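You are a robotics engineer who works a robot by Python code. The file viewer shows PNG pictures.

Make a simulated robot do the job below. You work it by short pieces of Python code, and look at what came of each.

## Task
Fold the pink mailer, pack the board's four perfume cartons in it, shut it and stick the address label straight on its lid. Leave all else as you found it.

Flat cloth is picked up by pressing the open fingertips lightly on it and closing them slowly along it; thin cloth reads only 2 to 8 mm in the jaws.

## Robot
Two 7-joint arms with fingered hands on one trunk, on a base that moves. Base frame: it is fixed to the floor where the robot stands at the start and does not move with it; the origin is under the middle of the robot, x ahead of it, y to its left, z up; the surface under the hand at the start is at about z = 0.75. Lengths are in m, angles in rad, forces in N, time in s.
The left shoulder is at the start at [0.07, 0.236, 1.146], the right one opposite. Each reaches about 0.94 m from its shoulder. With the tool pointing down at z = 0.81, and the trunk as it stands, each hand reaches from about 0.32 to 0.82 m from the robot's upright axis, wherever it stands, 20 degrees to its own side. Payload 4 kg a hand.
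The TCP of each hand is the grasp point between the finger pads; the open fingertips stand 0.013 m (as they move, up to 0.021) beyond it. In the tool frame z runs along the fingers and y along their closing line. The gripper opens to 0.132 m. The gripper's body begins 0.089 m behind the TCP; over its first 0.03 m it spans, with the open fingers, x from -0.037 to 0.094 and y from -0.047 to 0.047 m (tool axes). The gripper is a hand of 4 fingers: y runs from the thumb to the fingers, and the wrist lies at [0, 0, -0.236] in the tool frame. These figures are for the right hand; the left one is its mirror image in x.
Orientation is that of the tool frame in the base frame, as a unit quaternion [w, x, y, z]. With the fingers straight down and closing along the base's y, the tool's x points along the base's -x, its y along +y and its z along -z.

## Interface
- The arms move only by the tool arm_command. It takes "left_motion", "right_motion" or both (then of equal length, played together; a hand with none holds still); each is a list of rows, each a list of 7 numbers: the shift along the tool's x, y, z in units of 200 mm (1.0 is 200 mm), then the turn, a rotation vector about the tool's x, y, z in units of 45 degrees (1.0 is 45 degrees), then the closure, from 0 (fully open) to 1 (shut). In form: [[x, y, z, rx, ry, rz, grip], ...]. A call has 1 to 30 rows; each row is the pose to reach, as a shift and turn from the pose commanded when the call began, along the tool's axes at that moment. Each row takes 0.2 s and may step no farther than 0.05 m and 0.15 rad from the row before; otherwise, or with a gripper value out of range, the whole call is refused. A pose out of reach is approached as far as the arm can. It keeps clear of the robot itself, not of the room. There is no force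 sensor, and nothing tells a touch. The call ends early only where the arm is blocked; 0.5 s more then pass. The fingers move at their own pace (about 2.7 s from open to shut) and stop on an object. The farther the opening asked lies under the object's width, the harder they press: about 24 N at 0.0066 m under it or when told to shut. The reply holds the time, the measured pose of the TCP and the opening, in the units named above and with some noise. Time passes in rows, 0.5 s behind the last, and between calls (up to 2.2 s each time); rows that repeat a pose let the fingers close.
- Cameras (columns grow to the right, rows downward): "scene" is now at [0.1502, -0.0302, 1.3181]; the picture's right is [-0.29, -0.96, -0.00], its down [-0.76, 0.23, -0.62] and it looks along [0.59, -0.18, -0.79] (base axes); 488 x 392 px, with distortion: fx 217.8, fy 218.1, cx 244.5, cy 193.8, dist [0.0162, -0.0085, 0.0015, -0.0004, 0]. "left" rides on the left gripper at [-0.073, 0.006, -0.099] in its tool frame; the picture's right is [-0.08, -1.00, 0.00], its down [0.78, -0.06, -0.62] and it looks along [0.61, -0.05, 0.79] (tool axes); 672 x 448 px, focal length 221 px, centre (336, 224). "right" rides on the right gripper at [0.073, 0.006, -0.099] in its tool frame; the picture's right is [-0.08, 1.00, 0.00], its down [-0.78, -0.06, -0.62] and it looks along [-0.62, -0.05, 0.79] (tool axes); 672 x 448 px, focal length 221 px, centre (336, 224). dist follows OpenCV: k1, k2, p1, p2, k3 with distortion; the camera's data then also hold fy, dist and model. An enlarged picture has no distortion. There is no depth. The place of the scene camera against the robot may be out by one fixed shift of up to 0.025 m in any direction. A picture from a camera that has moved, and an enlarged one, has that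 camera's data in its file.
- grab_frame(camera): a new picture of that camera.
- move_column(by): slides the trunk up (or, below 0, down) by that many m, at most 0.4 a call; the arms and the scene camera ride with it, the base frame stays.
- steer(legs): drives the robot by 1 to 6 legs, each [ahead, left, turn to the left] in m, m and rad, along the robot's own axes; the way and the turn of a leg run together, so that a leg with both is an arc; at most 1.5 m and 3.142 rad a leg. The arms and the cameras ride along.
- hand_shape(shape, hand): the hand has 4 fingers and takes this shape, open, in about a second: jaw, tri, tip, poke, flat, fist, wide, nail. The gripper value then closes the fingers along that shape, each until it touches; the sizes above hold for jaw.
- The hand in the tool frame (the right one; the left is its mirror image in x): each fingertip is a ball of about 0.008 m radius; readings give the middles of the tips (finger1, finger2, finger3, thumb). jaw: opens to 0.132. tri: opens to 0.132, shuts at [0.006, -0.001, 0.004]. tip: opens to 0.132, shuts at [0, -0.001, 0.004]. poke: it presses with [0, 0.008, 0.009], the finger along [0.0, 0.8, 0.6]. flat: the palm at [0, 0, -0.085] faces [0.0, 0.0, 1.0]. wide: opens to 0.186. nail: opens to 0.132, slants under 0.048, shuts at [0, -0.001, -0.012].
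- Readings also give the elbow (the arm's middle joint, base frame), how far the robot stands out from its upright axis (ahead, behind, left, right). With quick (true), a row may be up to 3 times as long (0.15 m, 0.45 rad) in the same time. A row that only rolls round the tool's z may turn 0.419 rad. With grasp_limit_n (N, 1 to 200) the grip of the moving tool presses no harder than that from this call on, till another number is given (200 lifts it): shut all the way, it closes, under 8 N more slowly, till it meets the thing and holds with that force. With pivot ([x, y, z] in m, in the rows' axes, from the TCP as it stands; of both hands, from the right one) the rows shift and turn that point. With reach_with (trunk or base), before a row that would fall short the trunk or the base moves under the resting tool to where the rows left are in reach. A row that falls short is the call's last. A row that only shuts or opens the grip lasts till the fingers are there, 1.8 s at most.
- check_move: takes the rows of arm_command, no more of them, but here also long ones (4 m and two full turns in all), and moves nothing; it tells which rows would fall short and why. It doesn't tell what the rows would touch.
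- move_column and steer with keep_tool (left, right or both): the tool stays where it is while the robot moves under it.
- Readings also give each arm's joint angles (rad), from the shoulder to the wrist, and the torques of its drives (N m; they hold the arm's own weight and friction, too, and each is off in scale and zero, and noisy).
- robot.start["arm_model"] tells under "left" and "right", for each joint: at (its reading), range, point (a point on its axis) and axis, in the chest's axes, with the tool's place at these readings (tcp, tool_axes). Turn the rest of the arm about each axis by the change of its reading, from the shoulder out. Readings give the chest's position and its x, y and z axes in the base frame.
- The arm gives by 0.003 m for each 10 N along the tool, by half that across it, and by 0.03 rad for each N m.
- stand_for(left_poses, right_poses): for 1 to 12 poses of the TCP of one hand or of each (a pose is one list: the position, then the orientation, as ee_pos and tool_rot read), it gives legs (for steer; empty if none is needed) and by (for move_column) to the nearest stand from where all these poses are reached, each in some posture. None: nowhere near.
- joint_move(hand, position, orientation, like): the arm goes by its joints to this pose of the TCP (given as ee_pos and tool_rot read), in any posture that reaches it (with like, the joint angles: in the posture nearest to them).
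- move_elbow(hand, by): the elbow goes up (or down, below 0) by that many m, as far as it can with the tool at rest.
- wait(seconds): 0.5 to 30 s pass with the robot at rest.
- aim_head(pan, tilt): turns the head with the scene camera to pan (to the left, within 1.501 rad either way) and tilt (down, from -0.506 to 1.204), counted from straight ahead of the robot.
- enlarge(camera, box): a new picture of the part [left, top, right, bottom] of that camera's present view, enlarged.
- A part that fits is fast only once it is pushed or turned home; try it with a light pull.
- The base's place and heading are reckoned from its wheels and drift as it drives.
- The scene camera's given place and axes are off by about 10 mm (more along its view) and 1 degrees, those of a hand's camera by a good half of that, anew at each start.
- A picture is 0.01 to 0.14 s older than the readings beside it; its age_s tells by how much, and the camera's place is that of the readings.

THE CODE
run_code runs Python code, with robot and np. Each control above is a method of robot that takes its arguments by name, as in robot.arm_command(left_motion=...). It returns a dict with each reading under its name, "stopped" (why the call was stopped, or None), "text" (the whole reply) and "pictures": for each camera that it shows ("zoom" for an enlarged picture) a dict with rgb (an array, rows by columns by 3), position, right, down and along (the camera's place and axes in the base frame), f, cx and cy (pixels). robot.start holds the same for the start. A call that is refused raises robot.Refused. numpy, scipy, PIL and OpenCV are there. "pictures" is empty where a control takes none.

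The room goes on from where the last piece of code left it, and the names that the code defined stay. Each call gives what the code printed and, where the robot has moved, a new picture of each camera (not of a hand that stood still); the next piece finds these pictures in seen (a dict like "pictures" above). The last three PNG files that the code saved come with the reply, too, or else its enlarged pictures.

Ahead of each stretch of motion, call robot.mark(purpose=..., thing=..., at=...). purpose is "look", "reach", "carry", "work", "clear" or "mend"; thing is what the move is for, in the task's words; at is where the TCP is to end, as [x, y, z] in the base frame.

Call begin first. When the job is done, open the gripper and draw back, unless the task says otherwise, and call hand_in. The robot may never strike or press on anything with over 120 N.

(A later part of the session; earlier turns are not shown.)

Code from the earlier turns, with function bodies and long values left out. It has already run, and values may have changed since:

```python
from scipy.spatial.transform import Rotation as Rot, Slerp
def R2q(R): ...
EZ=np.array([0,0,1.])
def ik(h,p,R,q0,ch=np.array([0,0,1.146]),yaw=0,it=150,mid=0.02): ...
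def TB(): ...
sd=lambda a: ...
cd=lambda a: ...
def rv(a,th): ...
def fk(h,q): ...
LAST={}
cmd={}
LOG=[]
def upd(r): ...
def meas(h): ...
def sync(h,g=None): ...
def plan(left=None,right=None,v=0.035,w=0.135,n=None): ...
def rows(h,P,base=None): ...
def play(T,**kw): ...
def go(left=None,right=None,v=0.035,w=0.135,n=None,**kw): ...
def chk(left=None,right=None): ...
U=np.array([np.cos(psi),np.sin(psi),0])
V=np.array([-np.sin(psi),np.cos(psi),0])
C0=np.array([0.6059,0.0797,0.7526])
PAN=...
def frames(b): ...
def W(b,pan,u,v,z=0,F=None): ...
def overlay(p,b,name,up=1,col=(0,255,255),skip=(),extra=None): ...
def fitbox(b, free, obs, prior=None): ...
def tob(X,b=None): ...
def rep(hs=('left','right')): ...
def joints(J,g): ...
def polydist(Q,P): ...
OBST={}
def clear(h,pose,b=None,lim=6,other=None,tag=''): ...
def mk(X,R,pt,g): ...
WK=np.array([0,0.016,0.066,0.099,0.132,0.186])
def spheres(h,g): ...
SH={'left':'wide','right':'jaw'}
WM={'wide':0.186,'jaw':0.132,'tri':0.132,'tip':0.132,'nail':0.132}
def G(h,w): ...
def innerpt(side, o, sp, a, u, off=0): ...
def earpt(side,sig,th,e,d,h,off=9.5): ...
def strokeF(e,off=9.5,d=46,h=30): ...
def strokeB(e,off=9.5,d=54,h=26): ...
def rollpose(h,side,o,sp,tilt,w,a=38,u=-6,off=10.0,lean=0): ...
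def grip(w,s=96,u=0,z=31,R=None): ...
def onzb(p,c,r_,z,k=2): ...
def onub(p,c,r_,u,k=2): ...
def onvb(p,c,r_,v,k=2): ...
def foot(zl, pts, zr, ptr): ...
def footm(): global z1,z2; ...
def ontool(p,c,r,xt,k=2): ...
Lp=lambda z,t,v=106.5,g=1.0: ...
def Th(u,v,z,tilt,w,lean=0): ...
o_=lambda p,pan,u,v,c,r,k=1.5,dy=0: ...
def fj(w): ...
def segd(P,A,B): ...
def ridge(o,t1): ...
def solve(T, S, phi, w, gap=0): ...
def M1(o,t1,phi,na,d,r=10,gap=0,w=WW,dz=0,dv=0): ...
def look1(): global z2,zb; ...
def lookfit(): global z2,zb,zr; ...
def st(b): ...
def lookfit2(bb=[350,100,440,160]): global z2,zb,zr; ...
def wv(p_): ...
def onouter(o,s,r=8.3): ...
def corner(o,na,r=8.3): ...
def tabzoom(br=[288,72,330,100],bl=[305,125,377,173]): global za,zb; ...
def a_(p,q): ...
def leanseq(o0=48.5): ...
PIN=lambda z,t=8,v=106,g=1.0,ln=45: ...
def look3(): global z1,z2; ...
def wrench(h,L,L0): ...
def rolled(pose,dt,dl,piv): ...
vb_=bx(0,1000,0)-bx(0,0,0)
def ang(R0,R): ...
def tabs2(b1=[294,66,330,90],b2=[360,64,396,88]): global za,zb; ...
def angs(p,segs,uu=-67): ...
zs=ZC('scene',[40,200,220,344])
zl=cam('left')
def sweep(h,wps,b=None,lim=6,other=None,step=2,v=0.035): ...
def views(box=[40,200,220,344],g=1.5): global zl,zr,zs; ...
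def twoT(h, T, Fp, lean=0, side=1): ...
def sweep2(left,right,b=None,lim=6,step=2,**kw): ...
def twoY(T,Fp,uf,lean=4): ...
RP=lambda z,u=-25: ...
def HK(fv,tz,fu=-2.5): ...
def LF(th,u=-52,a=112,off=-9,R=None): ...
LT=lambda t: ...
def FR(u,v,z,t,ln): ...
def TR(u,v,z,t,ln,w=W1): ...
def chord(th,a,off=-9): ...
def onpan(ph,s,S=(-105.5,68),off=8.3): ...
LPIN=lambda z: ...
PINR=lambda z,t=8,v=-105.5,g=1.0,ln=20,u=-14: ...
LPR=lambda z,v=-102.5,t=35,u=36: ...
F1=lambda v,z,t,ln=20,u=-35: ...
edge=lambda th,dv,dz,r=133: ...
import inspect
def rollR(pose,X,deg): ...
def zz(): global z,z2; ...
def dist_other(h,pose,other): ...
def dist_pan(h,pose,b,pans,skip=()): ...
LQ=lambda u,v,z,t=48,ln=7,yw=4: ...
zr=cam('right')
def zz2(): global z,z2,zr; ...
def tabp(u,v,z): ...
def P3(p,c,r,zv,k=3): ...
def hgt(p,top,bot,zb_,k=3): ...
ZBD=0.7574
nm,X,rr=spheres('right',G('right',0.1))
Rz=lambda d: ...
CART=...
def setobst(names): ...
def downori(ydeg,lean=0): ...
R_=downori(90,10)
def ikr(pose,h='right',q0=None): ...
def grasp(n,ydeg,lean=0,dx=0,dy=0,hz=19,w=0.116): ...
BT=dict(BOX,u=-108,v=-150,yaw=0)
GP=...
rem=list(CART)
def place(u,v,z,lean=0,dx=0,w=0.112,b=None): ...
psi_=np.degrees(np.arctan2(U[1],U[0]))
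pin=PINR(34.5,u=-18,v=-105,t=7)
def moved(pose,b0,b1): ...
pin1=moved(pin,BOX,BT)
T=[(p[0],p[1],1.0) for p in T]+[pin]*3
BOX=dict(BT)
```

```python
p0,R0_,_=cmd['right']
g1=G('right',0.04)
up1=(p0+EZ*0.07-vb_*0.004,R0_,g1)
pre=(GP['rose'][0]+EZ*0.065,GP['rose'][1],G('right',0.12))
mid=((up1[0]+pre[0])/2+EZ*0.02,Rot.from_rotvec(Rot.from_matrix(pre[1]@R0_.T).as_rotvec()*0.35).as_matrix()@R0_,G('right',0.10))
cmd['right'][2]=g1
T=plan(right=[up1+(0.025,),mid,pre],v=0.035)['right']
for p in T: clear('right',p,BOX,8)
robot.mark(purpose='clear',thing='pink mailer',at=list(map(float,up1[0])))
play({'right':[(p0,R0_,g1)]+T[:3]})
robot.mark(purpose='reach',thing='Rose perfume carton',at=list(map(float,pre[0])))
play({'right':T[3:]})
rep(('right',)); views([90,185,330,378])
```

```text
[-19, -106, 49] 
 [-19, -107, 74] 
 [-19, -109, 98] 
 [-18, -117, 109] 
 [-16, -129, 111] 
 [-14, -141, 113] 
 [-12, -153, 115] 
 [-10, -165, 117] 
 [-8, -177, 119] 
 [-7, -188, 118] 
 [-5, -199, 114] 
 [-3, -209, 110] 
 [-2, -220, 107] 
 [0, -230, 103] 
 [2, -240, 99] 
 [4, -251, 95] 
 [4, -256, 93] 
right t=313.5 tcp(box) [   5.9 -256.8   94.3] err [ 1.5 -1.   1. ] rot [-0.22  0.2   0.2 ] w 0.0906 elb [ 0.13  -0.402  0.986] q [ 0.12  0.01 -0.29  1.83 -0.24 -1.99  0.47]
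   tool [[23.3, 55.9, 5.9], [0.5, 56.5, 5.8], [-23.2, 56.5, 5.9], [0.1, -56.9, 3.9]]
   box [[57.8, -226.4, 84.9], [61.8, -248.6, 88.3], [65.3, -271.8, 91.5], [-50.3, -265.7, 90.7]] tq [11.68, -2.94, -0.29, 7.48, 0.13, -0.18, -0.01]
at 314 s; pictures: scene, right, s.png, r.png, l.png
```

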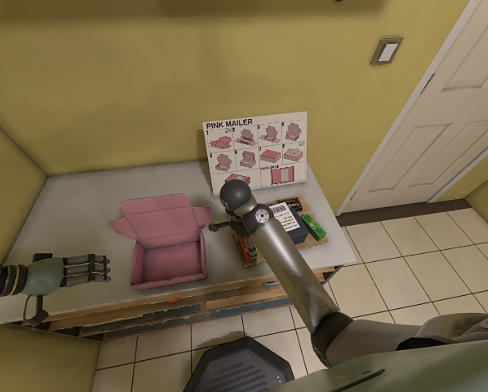

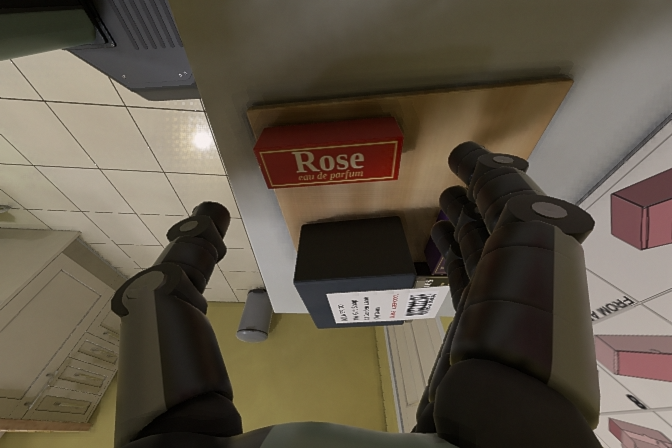

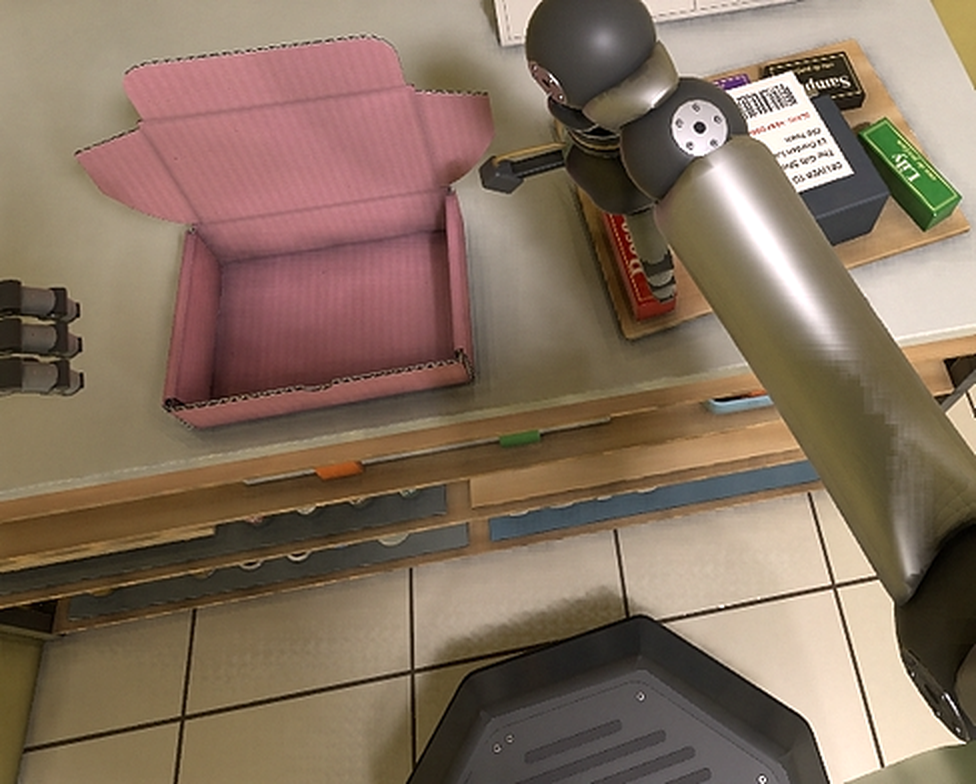

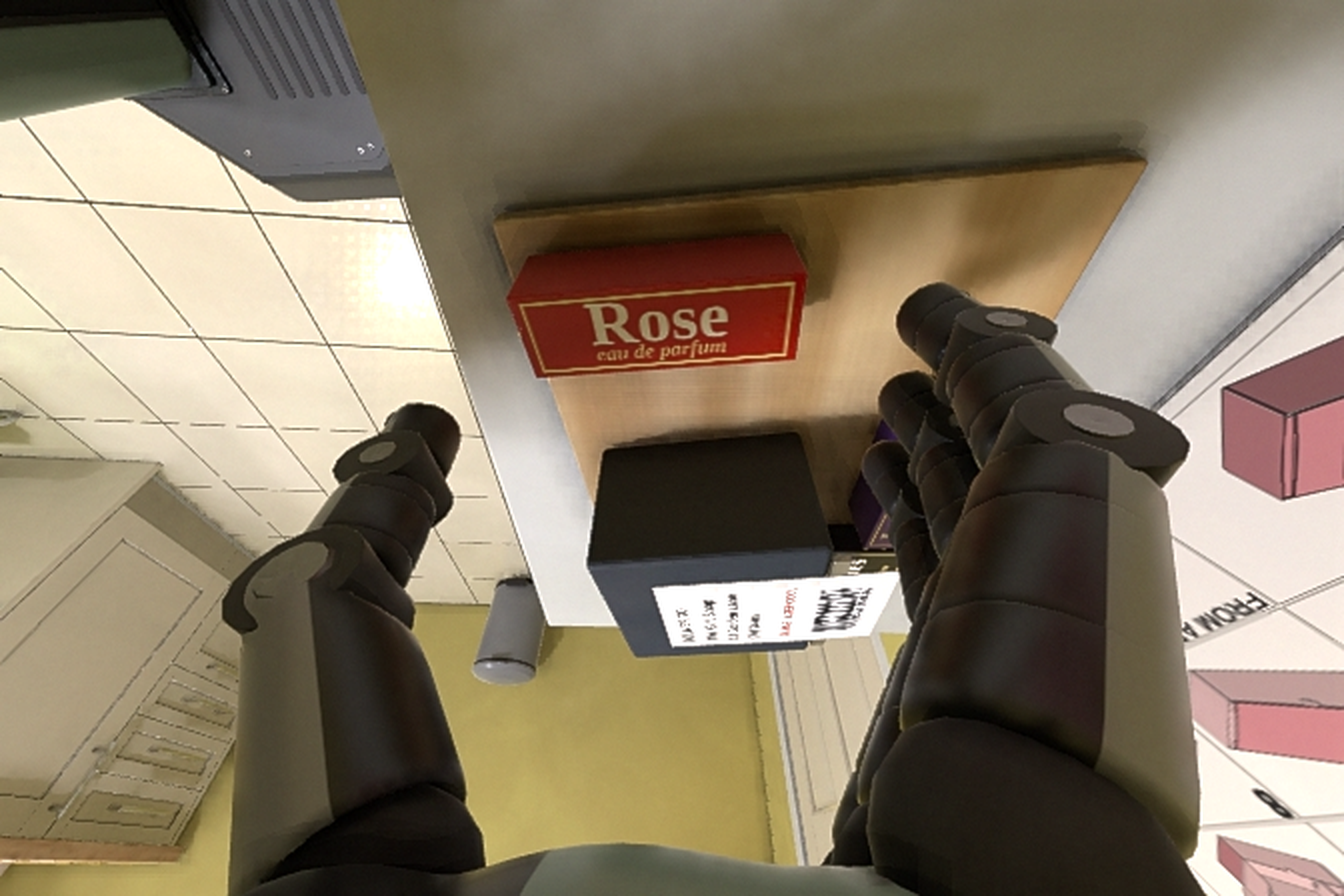

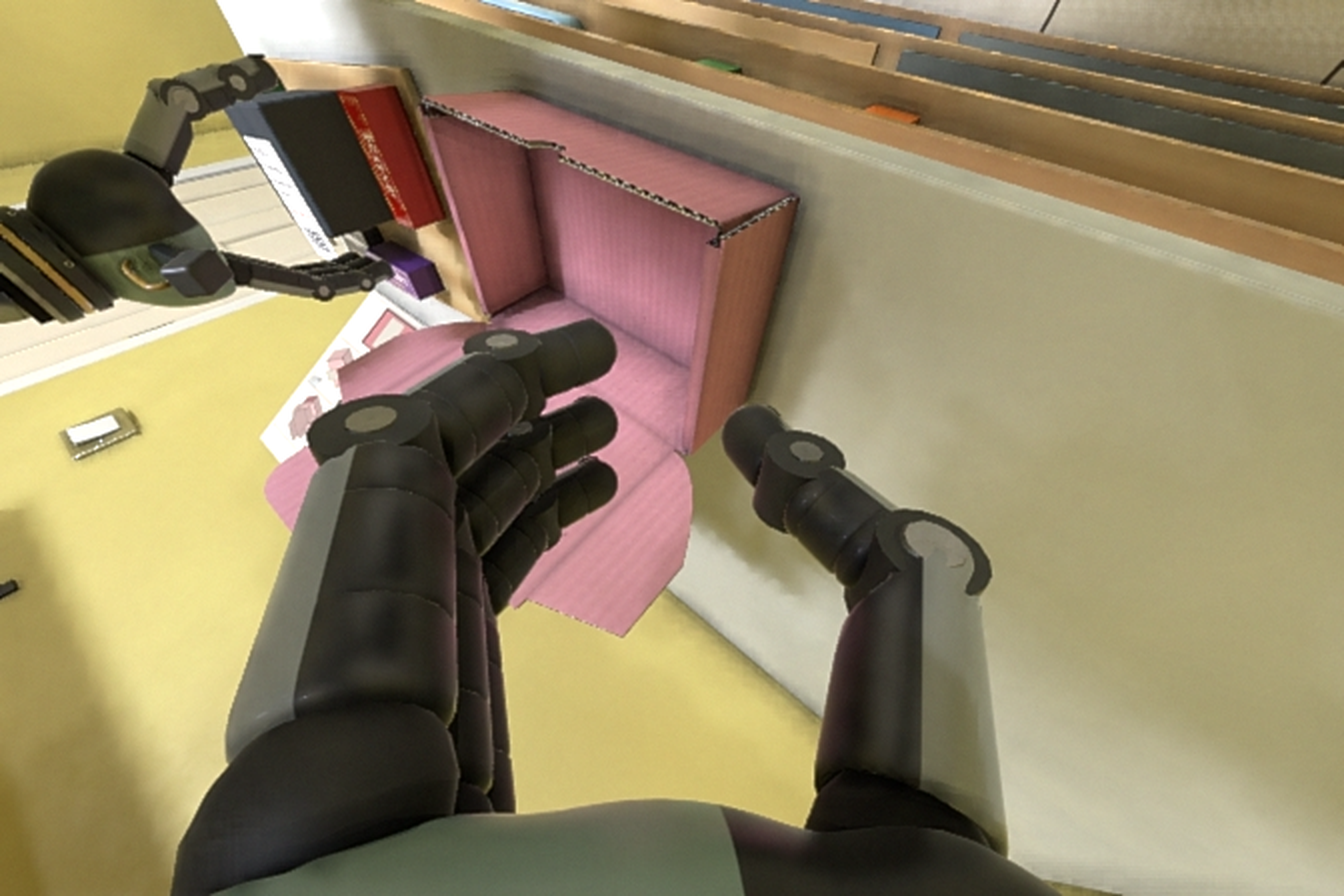

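```python
def cfit(p,pts,zt,k=2):
    X=np.array([P3(p,c,r,zt,k) for c,r in pts]); c=X.mean(0); d=(X[1]-X[0])+(X[2]-X[3])
    print(np.round(X[:,:2],4).tolist(),'c',np.round(c[:2],4),'ang %.1f'%np.degrees(np.arctan2(d[1],d[0])),'size',round(np.linalg.norm(d)/2,4),round(np.linalg.norm((X[3]-X[0])+(X[2]-X[1]))/2,4)); return c[:2],np.degrees(np.arctan2(d[1],d[0]))
for zt in (0.7904,0.793): cfit(zr,[(507,297),(807,266),(797,360),(535,377)],zt)
print(hgt(zr,(507,297),(527,256),ZBD,2),hgt(zr,(807,266),(786,231),ZBD,2))
print('disp',P3(zr,588,563,0.833,2),P3(zr,832,546,0.833,2),'label',P3(zr,652,588,0.8335,2),P3(zr,676,646,0.8335,2))
obs=[o_(zs,'lid',266,97.5,141,122,2),o_(zs,'lid',266,-97.5,414,86,2),o_(zs,'dL',240,151.5,76,155,2),o_(zs,'dR',240,-151.5,489,93,2),o_(zs,'F',-132,105.3,172,408,2),o_(zs,'base',-69,108,197,429,2),o_(zs,'base',-69,-108,474,380,2),o_(zs,'F',-132,-105.3,464,361,2),o_(zs,'base',68,101,220,264,2),o_(zs,'base',68,-101,444,231,2),
 o_(zl,'F',-132,105.3,718,226,2),o_(zl,'base',-69,108,795,196,2),o_(zl,'F',-132,-105.3,424,101,2),o_(zl,'base',68,-101,549,286,2),o_(zl,'dL',240,151.5,625,637,2)]
BOX=fitbox(BOX,['u','v','yaw','B','lid','F','dL','dR'],obs,{'F':0.3,'B':0.3,'dL':0.05,'dR':0.05})
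overlay(zs,BOX,'s.png',2); _=0
```

```text
[[0.4042, -0.3028], [0.5058, -0.2971], [0.5082, -0.3342], [0.4045, -0.337]] c [ 0.4557 -0.3178] ang 2.4 size 0.1027 0.0357
[[0.4053, -0.3015], [0.505, -0.2959], [0.5074, -0.3323], [0.4056, -0.3351]] c [ 0.4558 -0.3162] ang 2.4 size 0.1009 0.0351
(np.float64(0.0329), np.float64(0.0005), array([ 0.4038, -0.3025,  0.7574])) (np.float64(0.032), np.float64(0.0012), array([ 0.505 , -0.2982,  0.7574]))
disp [ 0.41782184 -0.40968063  0.833     ] [ 0.52506228 -0.40097076  0.833     ] label [ 0.4448067  -0.43466686  0.8335    ] [ 0.4533019  -0.51280981  0.8335    ]
{'u': -111.2, 'v': -153.6, 'yaw': 0.7, 'B': 83.6, 'lid': 0.8, 'F': 85.9, 'dL': -0.2, 'dR': -5.1} res [1.2 0.5 0.3 0.3 1.5 0.6 0.7 1.9 1.7 6.  0.4 1.4 2.2 0.5 0.2]
at 314 s; pictures: s.png
```

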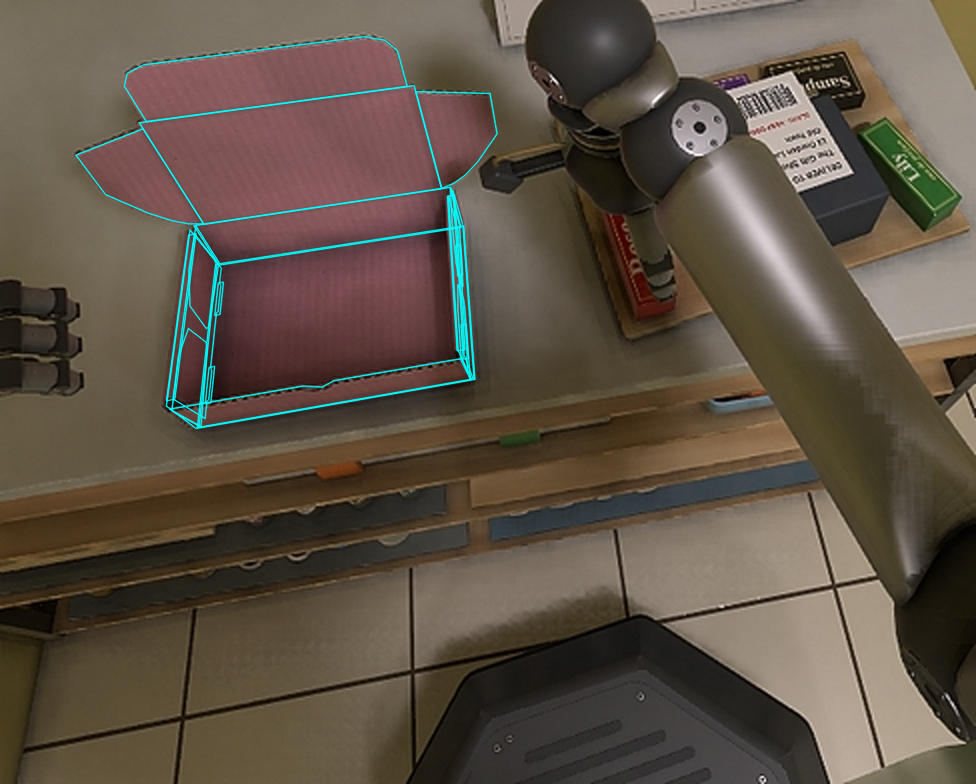

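```python
CART['rose'].update(c=np.array([0.456,-0.317]),a=2.2)
GP['rose']=grasp('rose',2.2,8,3,w=0.12)
g=GP['rose']
robot.mark(purpose='reach',thing='Rose perfume carton',at=list(map(float,g[0])))
T=plan(right=[g],v=0.022)['right']
play({'right':T+[(g[0],g[1],G('right',0.088))]},grasp_limit_n=20)
rep(('right',)); views([90,185,330,378])
```

```text
right t=316.6 tcp(box) [   4.8 -255.2   29.4] err [ 1.1 -1.1  1.1] rot [-0.24  0.36 -0.11] w 0.0894 elb [ 0.123 -0.41   0.98 ] q [ 0.1   0.05 -0.32  1.69 -0.23 -1.81  0.5 ]
   tool [[23.4, 51.3, 5.0], [-0.3, 54.1, 5.6], [-23.3, 46.5, 5.2], [0.1, -56.9, 3.9]]
   box [[52.5, -225.9, 20.8], [58.5, -248.8, 23.5], [54.1, -272.4, 27.3], [-51.5, -263.5, 25.9]] tq [10.81, -1.87, 0.31, 7.69, 0.04, 0.01, 0.01]
at 317 s; pictures: scene, right, s.png, r.png, l.png
```

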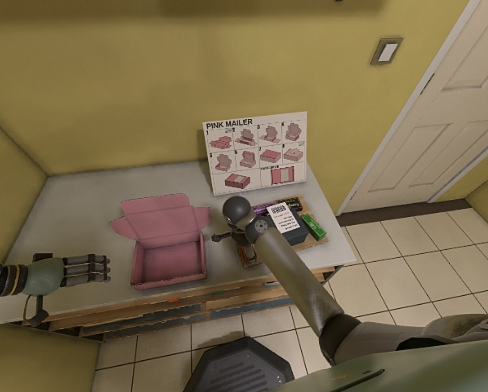

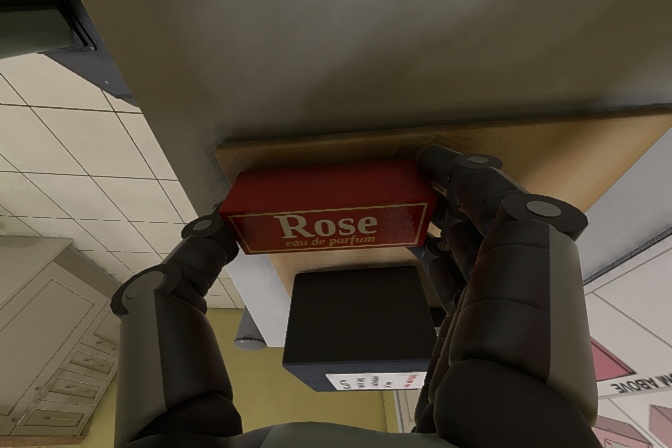

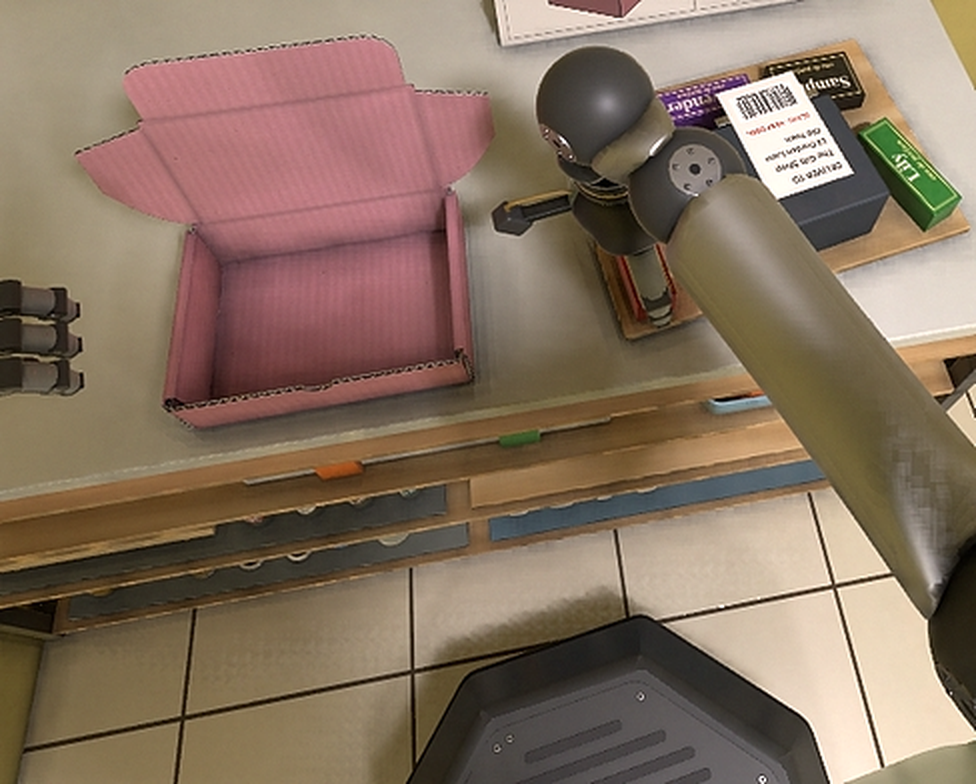

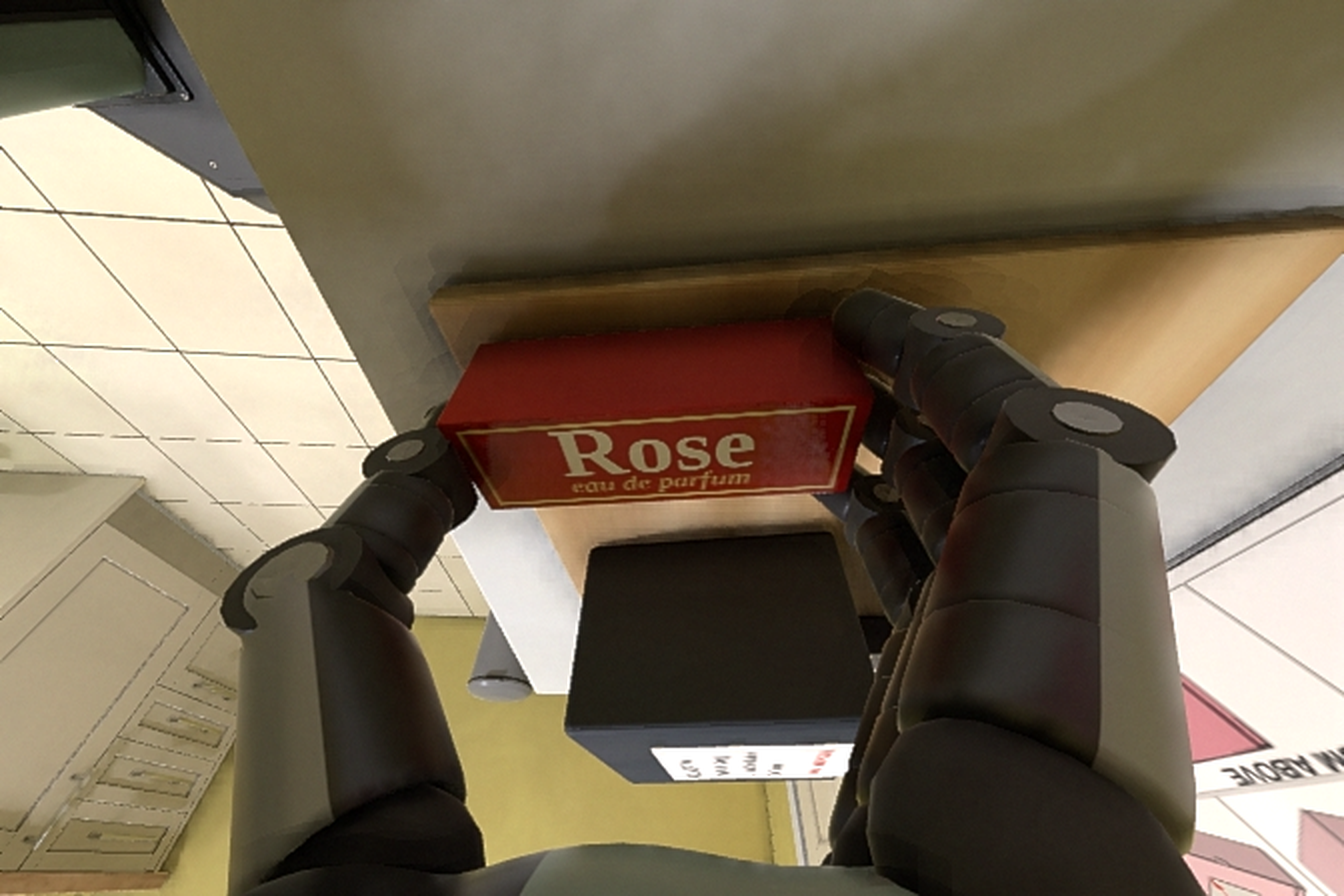

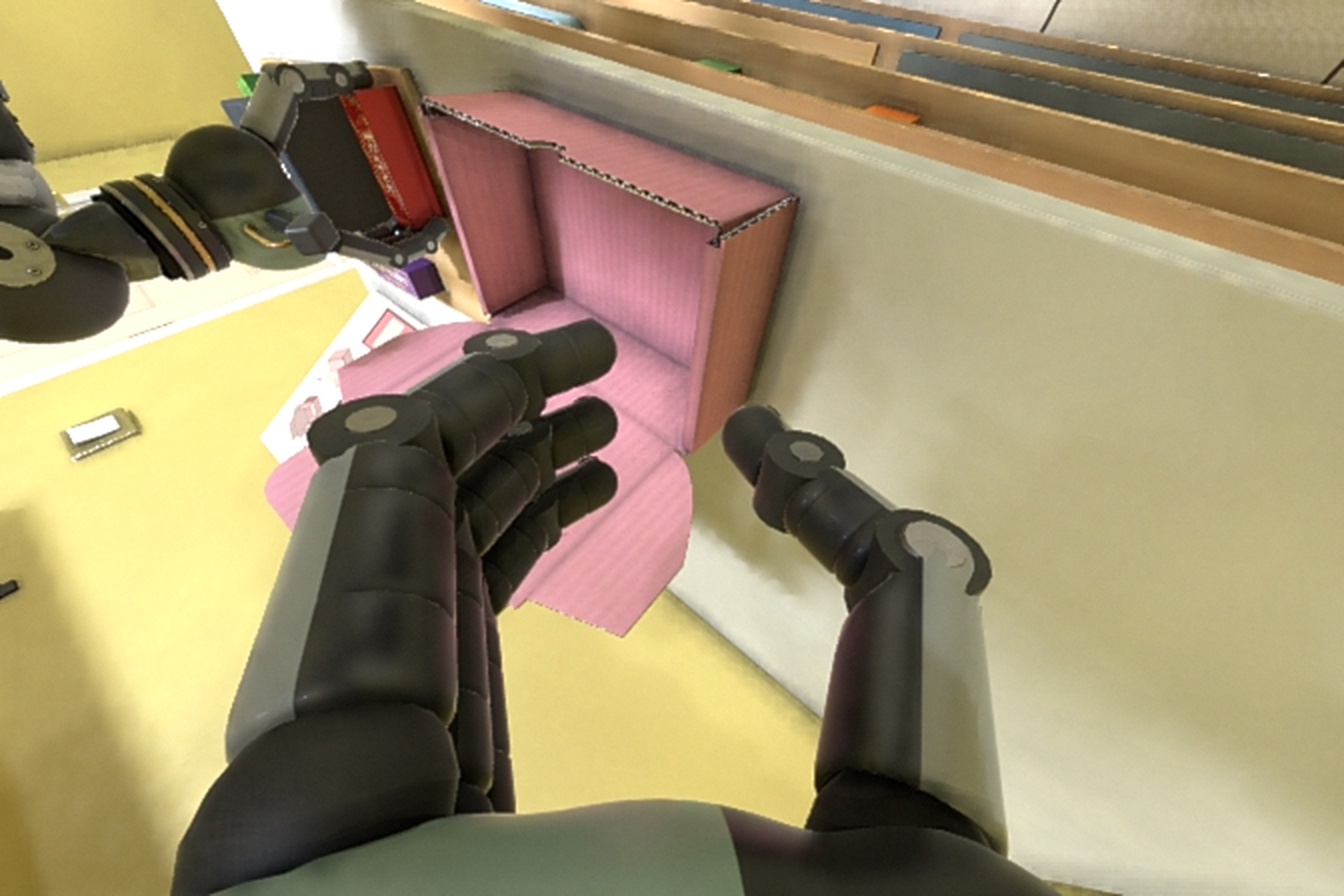

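```python
c_,a_=cfit(zr,[(438,422),(872,388),(845,492),(492,507)],0.7904)
def inhand(c,a,zb=ZBD):
    p,R=meas('right'); return (R.T@(np.r_[c,zb]-p), R.T@Rz(a))   # carton bottom centre and axes in the tool frame
def putpose(IH,u,v,z,g,ang_=90,b=None):
    b=b or BOX; Rc=Rz(psi_+b['yaw']+ang_); R=Rc@IH[1].T; X=W(b,'base',u,v)+EZ*z/1000
    return (X-R@IH[0],R,g)
IH=inhand(c_,a_); gq=cmd['right'][2]
pl_=putpose(IH,40,-8,1,gq); print(np.round(IH[0]*1000,1),np.round(tob(pl_[0]),1))
g=cmd['right']
a1=(g[0]+EZ*0.075,g[1],gq)
a3=putpose(IH,28,-8,82,gq); a4=putpose(IH,34,-8,45,gq)
a2=((a1[0]+a3[0])/2+EZ*0.012,Rot.from_rotvec(Rot.from_matrix(a3[1]@g[1].T).as_rotvec()*0.5).as_matrix()@g[1],gq)
def cartclear(pose,IH,s,b=None,pans=('oR','iR','sR','oL','iL','F','B','lid','dR','dL','tuck')):
    b=b or BOX; g_=np.array(np.meshgrid(np.linspace(-s[0]/2,s[0]/2,11),np.linspace(-s[1]/2,s[1]/2,4),[0,s[2]])).reshape(3,-1).T/1000
    Xw=pose[0]+(IH[0]+g_@IH[1].T)@pose[1].T; Xt=(Xw-C0)@TB()*1000; F=frames(b); o=[]
    for n in pans:
        Q=(np.c_[Xt,np.ones(len(Xt))]@np.linalg.inv(F[n]).T)[:,:3]; o.append((round(float(polydist(Q,PAN[n][3]).min()),1),n))
    for n,(c,R_,hs) in OBST.items():
        if n=='board': continue
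        q=np.abs((Xw-c)@R_)*1000-hs; o.append((round(float(np.linalg.norm(np.maximum(q,0),axis=1).min()),1),n))
    return min(o)
setobst(['lav','lily','samp'])
T=plan(right=[a1+(0.025,),a2,a3,a4+(0.02,)],v=0.035)['right']
for p in T: clear('right',p,BOX,8,tag=str(cartclear(p,IH,CART['rose']['s'])))
robot.mark(purpose='carry',thing='Rose perfume carton',at=list(map(float,pl_[0])))
play({'right':T})
rep(('right',)); views([90,185,330,378])
```

```text
[[0.4016, -0.3044], [0.5035, -0.2992], [0.5063, -0.3373], [0.4027, -0.3392]] c [ 0.4535 -0.32  ] ang 2.0 size 0.1028 0.0365
[-1.7 -3.3 25.1] [34.7 -4.5 25.6]
(67.7, 'disp') [4, -254, 40] 
(67.7, 'disp') [4, -254, 65] 
(67.8, 'disp') [4, -254, 89] 
(77.3, 'disp') [4, -245, 104] 
(59.7, 'dR') [6, -222, 107] 
(44.4, 'dR') [8, -199, 109] 
(30.9, 'dR') [10, -177, 112] 
(21.3, 'dR') [11, -154, 114] f3d-dR:5
(18.9, 'dR') [13, -131, 117] f3d-lid:5 f3d-dR:5
(19.0, 'lid') [15, -108, 115] f3d-lid:7
(20.8, 'lid') [17, -86, 113] 
(22.5, 'sR') [18, -63, 111] 
(21.3, 'iR') [20, -40, 110] 
(30.3, 'lid') [22, -17, 108] 
(30.4, 'lid') [24, -5, 98] 
(25.3, 'B') [27, -5, 79] 
(22.7, 'B') [29, -5, 70] 
right t=320.4 tcp(box) [ 21.4 -61.5 112.7] err [ -6.6 -57.1  43.1] rot [ -0.08   0.46 -18.95] w 0.0894 elb [ 0.2   -0.343  1.011] q [ 0.35 -0.13 -0.69  1.56 -0.01 -1.86 -0.44]
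   tool [[23.4, 51.3, 5.0], [-0.3, 54.1, 5.6], [-23.3, 48.7, 4.6], [0.1, -59.1, 4.1]]
   box [[16.6, -5.7, 104.1], [39.9, -10.7, 106.7], [59.6, -23.1, 110.8], [2.7, -117.6, 109.2]] tq [13.01, -7.51, 0.99, 8.29, -0.03, 0.11, 0.02]
at 320 s; pictures: scene, right, s.png, r.png, l.png
```

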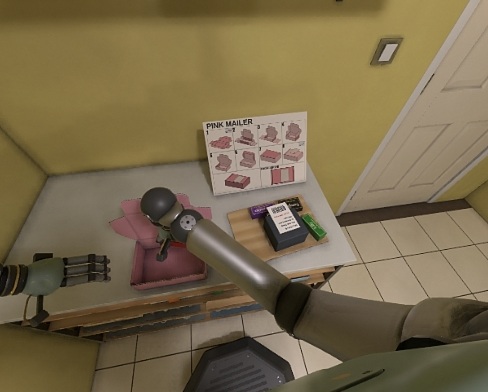

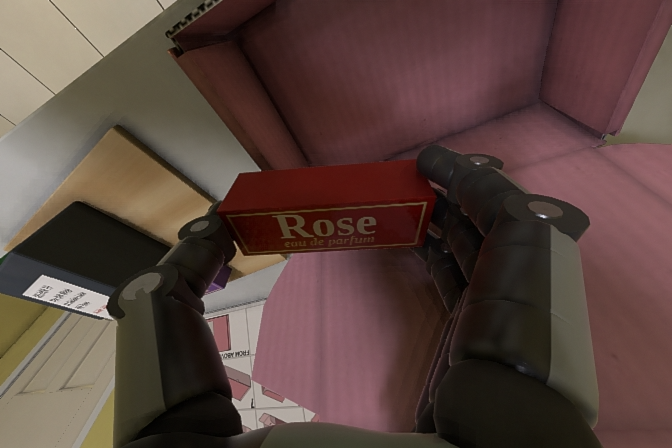

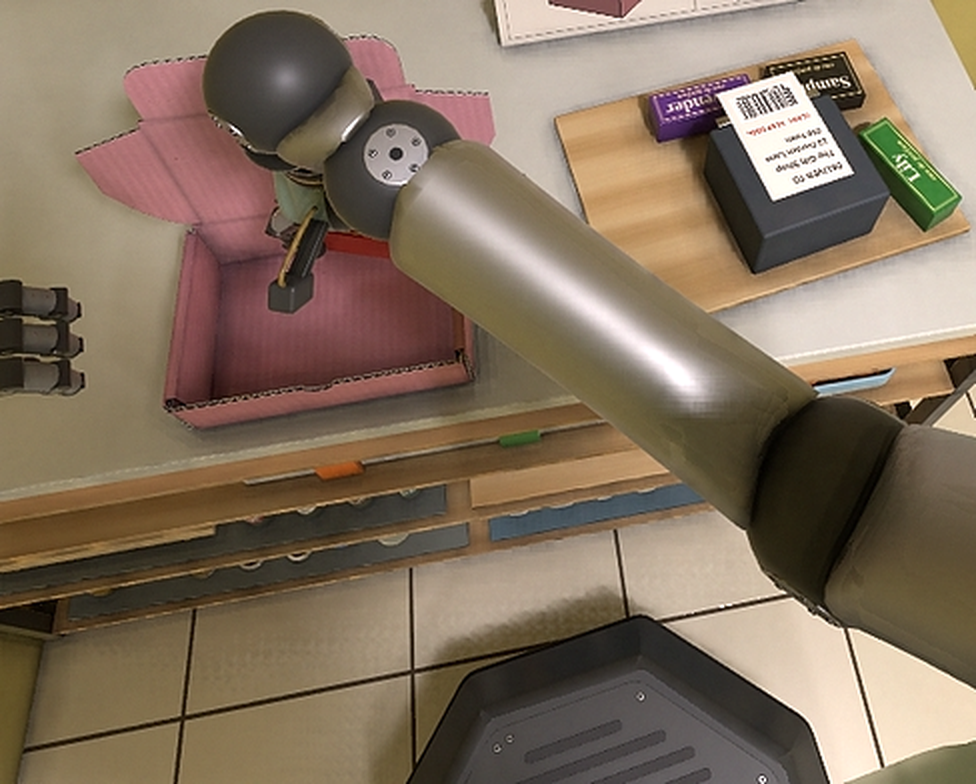

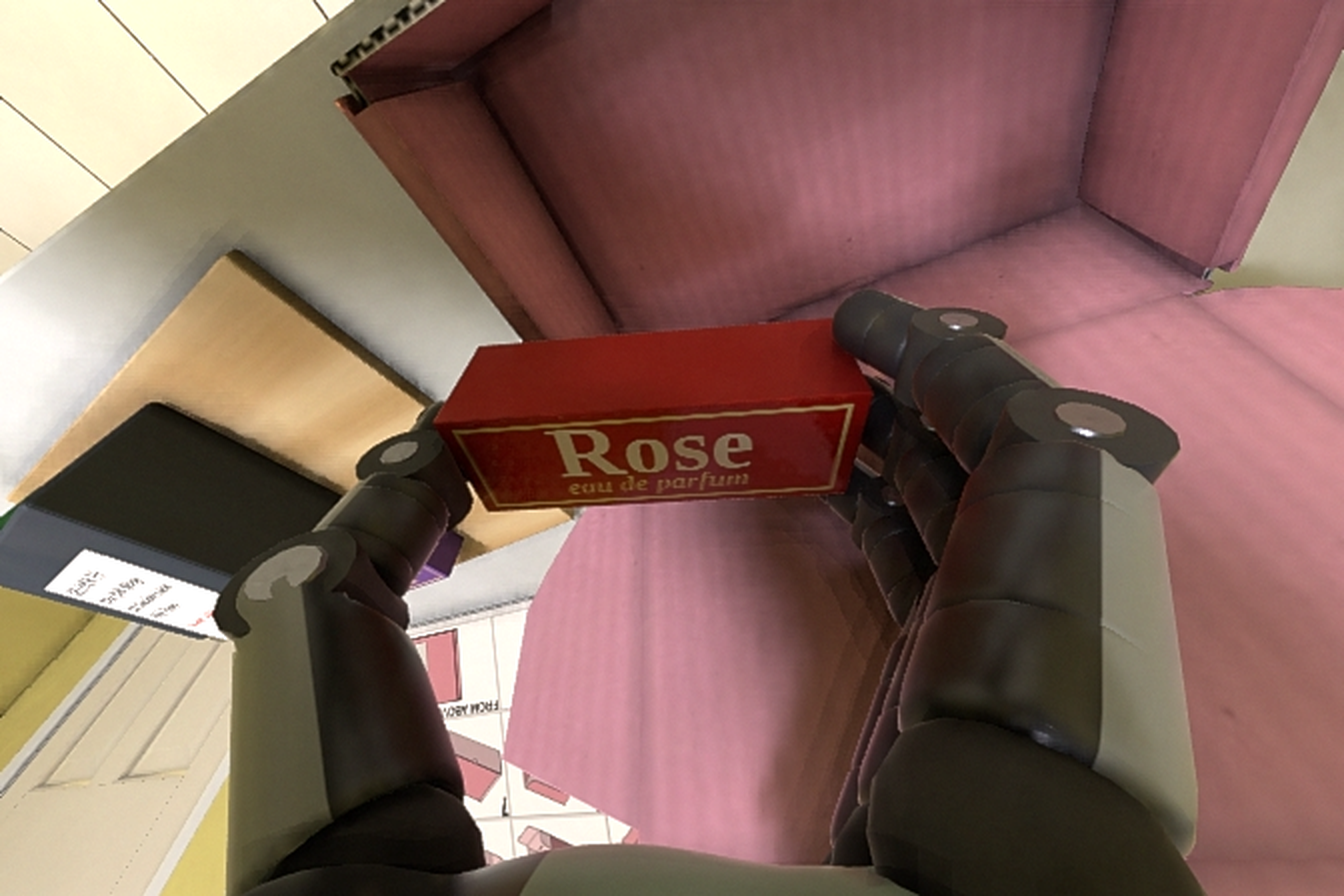

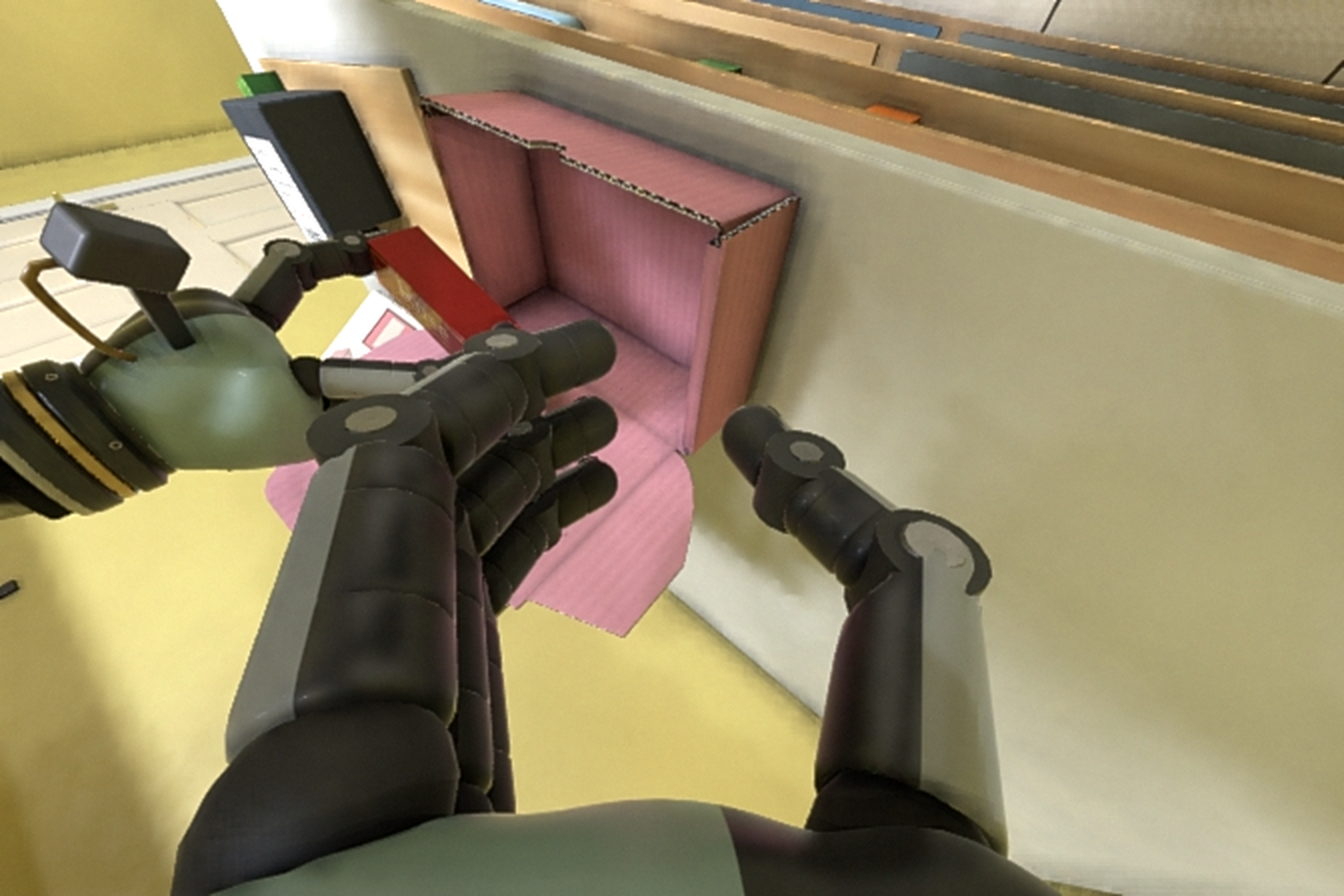

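```python
print(LOG[-1]['text'])
for i,p in enumerate(T[9:14]): print(i+10,np.round((meas('right')[0]-p[0])*1000,1),np.degrees(Rot.from_matrix(meas('right')[1]@p[1].T).magnitude()).round(2))
```

```text
time: 320.4
left_ee_pos: [0.437, 0.099, 0.9031]
left_tool_rot: [0.332, 0.938, -0.014, 0.095]
left_grip_width: 0.0307
left_shape: wide
left_fingertips: [[-0.0226, 0.0231, 0.0047], [-0.0001, 0.0232, 0.0052], [0.0226, 0.0238, 0.0048], [-0.0004, -0.0248, 0.0025]]
left_joint angles: [0.497, 1.311, -0.887, 1.906, -0.836, 0.208, 0.394]
left_joint torques: [12.03, 14.62, 10.35, 3.42, 0.88, 0.65, 0.23]
left_elbow: [0.1291, 0.3977, 1.2381]
right_ee_pos: [0.493, -0.1236, 0.8653]
right_tool_rot: [0.065, 0.213, 0.975, -0.019]
right_grip_width: 0.0894
right_shape: wide
right_fingertips: [[0.0234, 0.0513, 0.005], [-0.0003, 0.0541, 0.0056], [-0.0233, 0.0487, 0.0046], [0.0001, -0.0591, 0.0041]]
right_joint angles: [0.347, -0.127, -0.686, 1.56, -0.014, -1.855, -0.436]
right_joint torques: [13.01, -7.51, 0.99, 8.29, -0.03, 0.11, 0.02]
right_elbow: [0.2005, -0.3432, 1.0108]
right hand out of reach, approached as far as the arm can: row 13 (row 13: the arm would meet the robot's body; short by 0.021 m and 0.122 rad)
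right joints allow a turn about the tool's z of: [4.189, 0.0]
trunk travel left (down, up): [-0.804, 0.136]
robot x, y, heading: [-0.0098, -0.1666, 0.003]
stands out: [0.559, 0.288, 0.643, 0.298]
chest position: [-0.0065, -0.1666, 1.325]
chest axes: [[1.0, 0.0012, -0.0027], [-0.0012, 1.0, -0.0018], [0.0027, 0.0018, 1.0]]
head pan, tilt: [-0.29, 0.904]
10 [11.3 46.  -2.5] 15.22
11 [ 7.3 23.5 -0.6] 7.74
12 [3.2 1.  1.3] 0.57
13 [ -0.8 -21.4   3.2] 7.27
14 [ -4.8 -43.9   5. ] 14.74
at 320 s; pictures: none, as the robot has not moved
```

```python
def play(T,**kw):
    n=len(next(iter(T.values()))); k=int(np.ceil(n/30)); cuts=np.linspace(0,n,k+1).round().astype(int)
    for a,b in zip(cuts[:-1],cuts[1:]):
        r=upd(robot.arm_command(**{h+'_motion':rows(h,P[a:b]) for h,P in T.items()},**kw))
        for h,P in T.items(): cmd[h]=list(P[b-1])
        LOG.append({k_:v_ for k_,v_ in r.items() if k_!='pictures'})
        short=[l for l in r['text'].split('\n') if 'out of reach' in l]
        if r['stopped'] or short:
            print('STOPPED:',r['stopped'],short)
            for h in T: sync(h)
            break
    return r
cmd['right']=[T[11][0]+np.array([0.0015,0.0015,0.0]),T[11][1],gq]
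r_=chk(right=[a3,a4,pl_])
ch_=np.array(LAST['chest position'])
for p in (a3,pl_,GP['lav'],GP['lily'],GP['samp']):
    for q0 in ([0.35,-0.13,-0.69,1.56,-0.01,-1.86,-0.44],[0.6,0.4,-1.4,1.6,-1.0,-1.0,0.3]):
        q,e1,e2,P=ik('right',p[0],p[1],q0,ch_,0.003,mid=0.0); print(np.round(q,2),round(e1,4),np.round(P[3],3))
```

```text
right hand would fall short: row 1, 2, 3 (row 1: the arm would meet the robot's body; short by 0.018 m and 0.105 rad; another posture of the arm reaches the last pose; with reach_with the robot looks for a place from which the rows are in reach)
right fingertips at the last pose, as now bent (base frame): [[0.494, -0.016, 0.77], [0.517, -0.015, 0.773], [0.539, -0.022, 0.776], [0.506, -0.128, 0.775]]
[ 0.39 -0.22 -0.69  1.41 -0.12 -1.76 -0.63] 0.0 [ 0.21  -0.305  1.026]
[ 1.19 -0.11 -1.53  1.13 -1.45 -0.51  1.31] 0.0 [ 0.379 -0.33   1.202]
[ 0.41 -0.21 -0.71  1.17 -0.12 -1.53 -0.62] 0.0 [ 0.216 -0.308  1.027]
[ 0.81 -0.16 -1.04  0.88 -1.25 -1.06  0.7 ] 0.0 [ 0.318 -0.318  1.105]
[ 0.47  0.02  0.1   1.14 -0.3  -1.69 -1.35] 0.0 [ 0.247 -0.409  1.031]
[ 1.    0.39 -1.06  0.74 -1.4  -0.52  0.2 ] 0.0 [ 0.348 -0.506  1.159]
[ 0.16  0.07  0.39  1.56  0.21 -1.77 -0.87] 0.0 [ 0.146 -0.436  0.99 ]
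[ 0.53  0.89 -0.67  1.34 -1.42 -0.5   1.43] 0.0 [ 0.201 -0.659  1.138]
[ 0.46  0.12  0.21  1.12  0.27 -1.6  -0.46] 0.0 [ 0.243 -0.447  1.032]
[ 0.83  0.55 -0.64  0.74 -1.34 -0.73  1.42] 0.0 [ 0.304 -0.566  1.139]
at 320 s; pictures: scene
```

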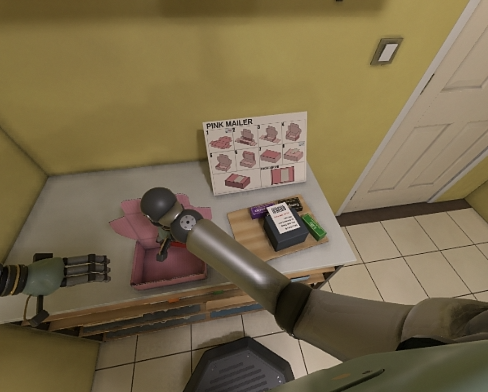

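```python
for dy in (0.05,0.07):
    c2=ch_+np.array([0,dy,0]); print('dy',dy)
    for mid_ in (0.0,0.02):
        q,e1,e2,P=ik('left',cmd['left'][0],cmd['left'][1],LAST['left_joint angles'],c2,0.003,mid=mid_); print(' left',np.round(q,2),np.round(P[3],3),'V',round(P[3]@V,3))
    for p in (a3,pl_,place(-32,8,90,-3),place(4,0,120,0,-13,0.07),GP['lav'],GP['lily'],GP['samp'],(GP['lily'][0]+EZ*0.09,GP['lily'][1])):
        q,e1,e2,P=ik('right',p[0],p[1],LAST['right_joint angles'],c2,0.003,mid=0.0); print('  ',np.round(q,2),round(e1,4),np.round(P[3],3))
print(LAST['left_elbow']@V)
s=robot.stand_for(right_poses=[list(map(float,np.r_[p[0],R2q(p[1])])) for p in (a3,pl_,place(-32,8,90,-3),GP['lav'],GP['lily'],GP['samp'])]); print(s['text'])
```

```text
dy 0.05
 left [ 0.52  1.21 -0.9   1.96 -0.86  0.08  0.46] [0.148 0.437 1.209] V 0.451
 left [ 0.67  1.25 -1.1   1.97 -0.78  0.1   0.49] [0.155 0.441 1.227] V 0.456
   [ 0.32 -0.15 -0.61  1.54 -0.15 -1.79 -0.7 ] 0.0 [ 0.194 -0.281  1.011]
   [ 0.34 -0.13 -0.64  1.32 -0.14 -1.56 -0.68] 0.0 [ 0.198 -0.288  1.012]
   [ 0.25 -0.25 -0.54  1.52 -0.14 -1.9  -0.75] 0.0 [ 0.169 -0.249  1.01 ]
   [ 0.35 -0.26 -0.48  1.48 -0.15 -1.91 -0.79] 0.0 [ 0.201 -0.248  1.023]
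   [ 0.48  0.07  0.18  1.12 -0.32 -1.68 -1.42] 0.0 [ 0.249 -0.379  1.034]
   [ 0.21  0.11  0.49  1.47  0.19 -1.76 -0.95] 0.0 [ 0.162 -0.404  0.996]
   [ 0.51  0.17  0.29  1.03  0.24 -1.57 -0.53] 0.0 [ 0.254 -0.417  1.044]
   [ 0.24  0.16  0.45  1.66  0.19 -1.99 -0.92] 0.0021 [ 0.17  -0.421  1.002]
dy 0.07
 left [ 0.53  1.17 -0.9   1.98 -0.87  0.03  0.49] [0.155 0.451 1.199] V 0.466
 left [ 0.69  1.21 -1.12  1.99 -0.79  0.05  0.52] [0.164 0.456 1.22 ] V 0.472
   [ 0.3  -0.13 -0.57  1.59 -0.16 -1.8  -0.73] 0.0 [ 0.187 -0.27   1.006]
   [ 0.31 -0.1  -0.6   1.36 -0.15 -1.57 -0.71] 0.0 [ 0.191 -0.278  1.007]
   [ 0.23 -0.23 -0.51  1.56 -0.14 -1.92 -0.78] 0.0 [ 0.163 -0.238  1.006]
   [ 0.33 -0.23 -0.45  1.53 -0.15 -1.93 -0.82] 0.0 [ 0.196 -0.236  1.018]
   [ 0.49  0.09  0.2   1.1  -0.32 -1.68 -1.46] 0.0 [ 0.251 -0.367  1.036]
   [ 0.24  0.13  0.52  1.43  0.18 -1.75 -0.98] 0.0 [ 0.169 -0.393  1.   ]
   [ 0.53  0.19  0.32  0.99  0.23 -1.55 -0.55] 0.0 [ 0.259 -0.406  1.049]
   [ 0.26  0.19  0.47  1.62  0.22 -1.99 -0.97] 0.0 [ 0.174 -0.411  1.006]
0.40980159491289075
legs: []
by: -0.2
at 320 s; pictures: scene
```

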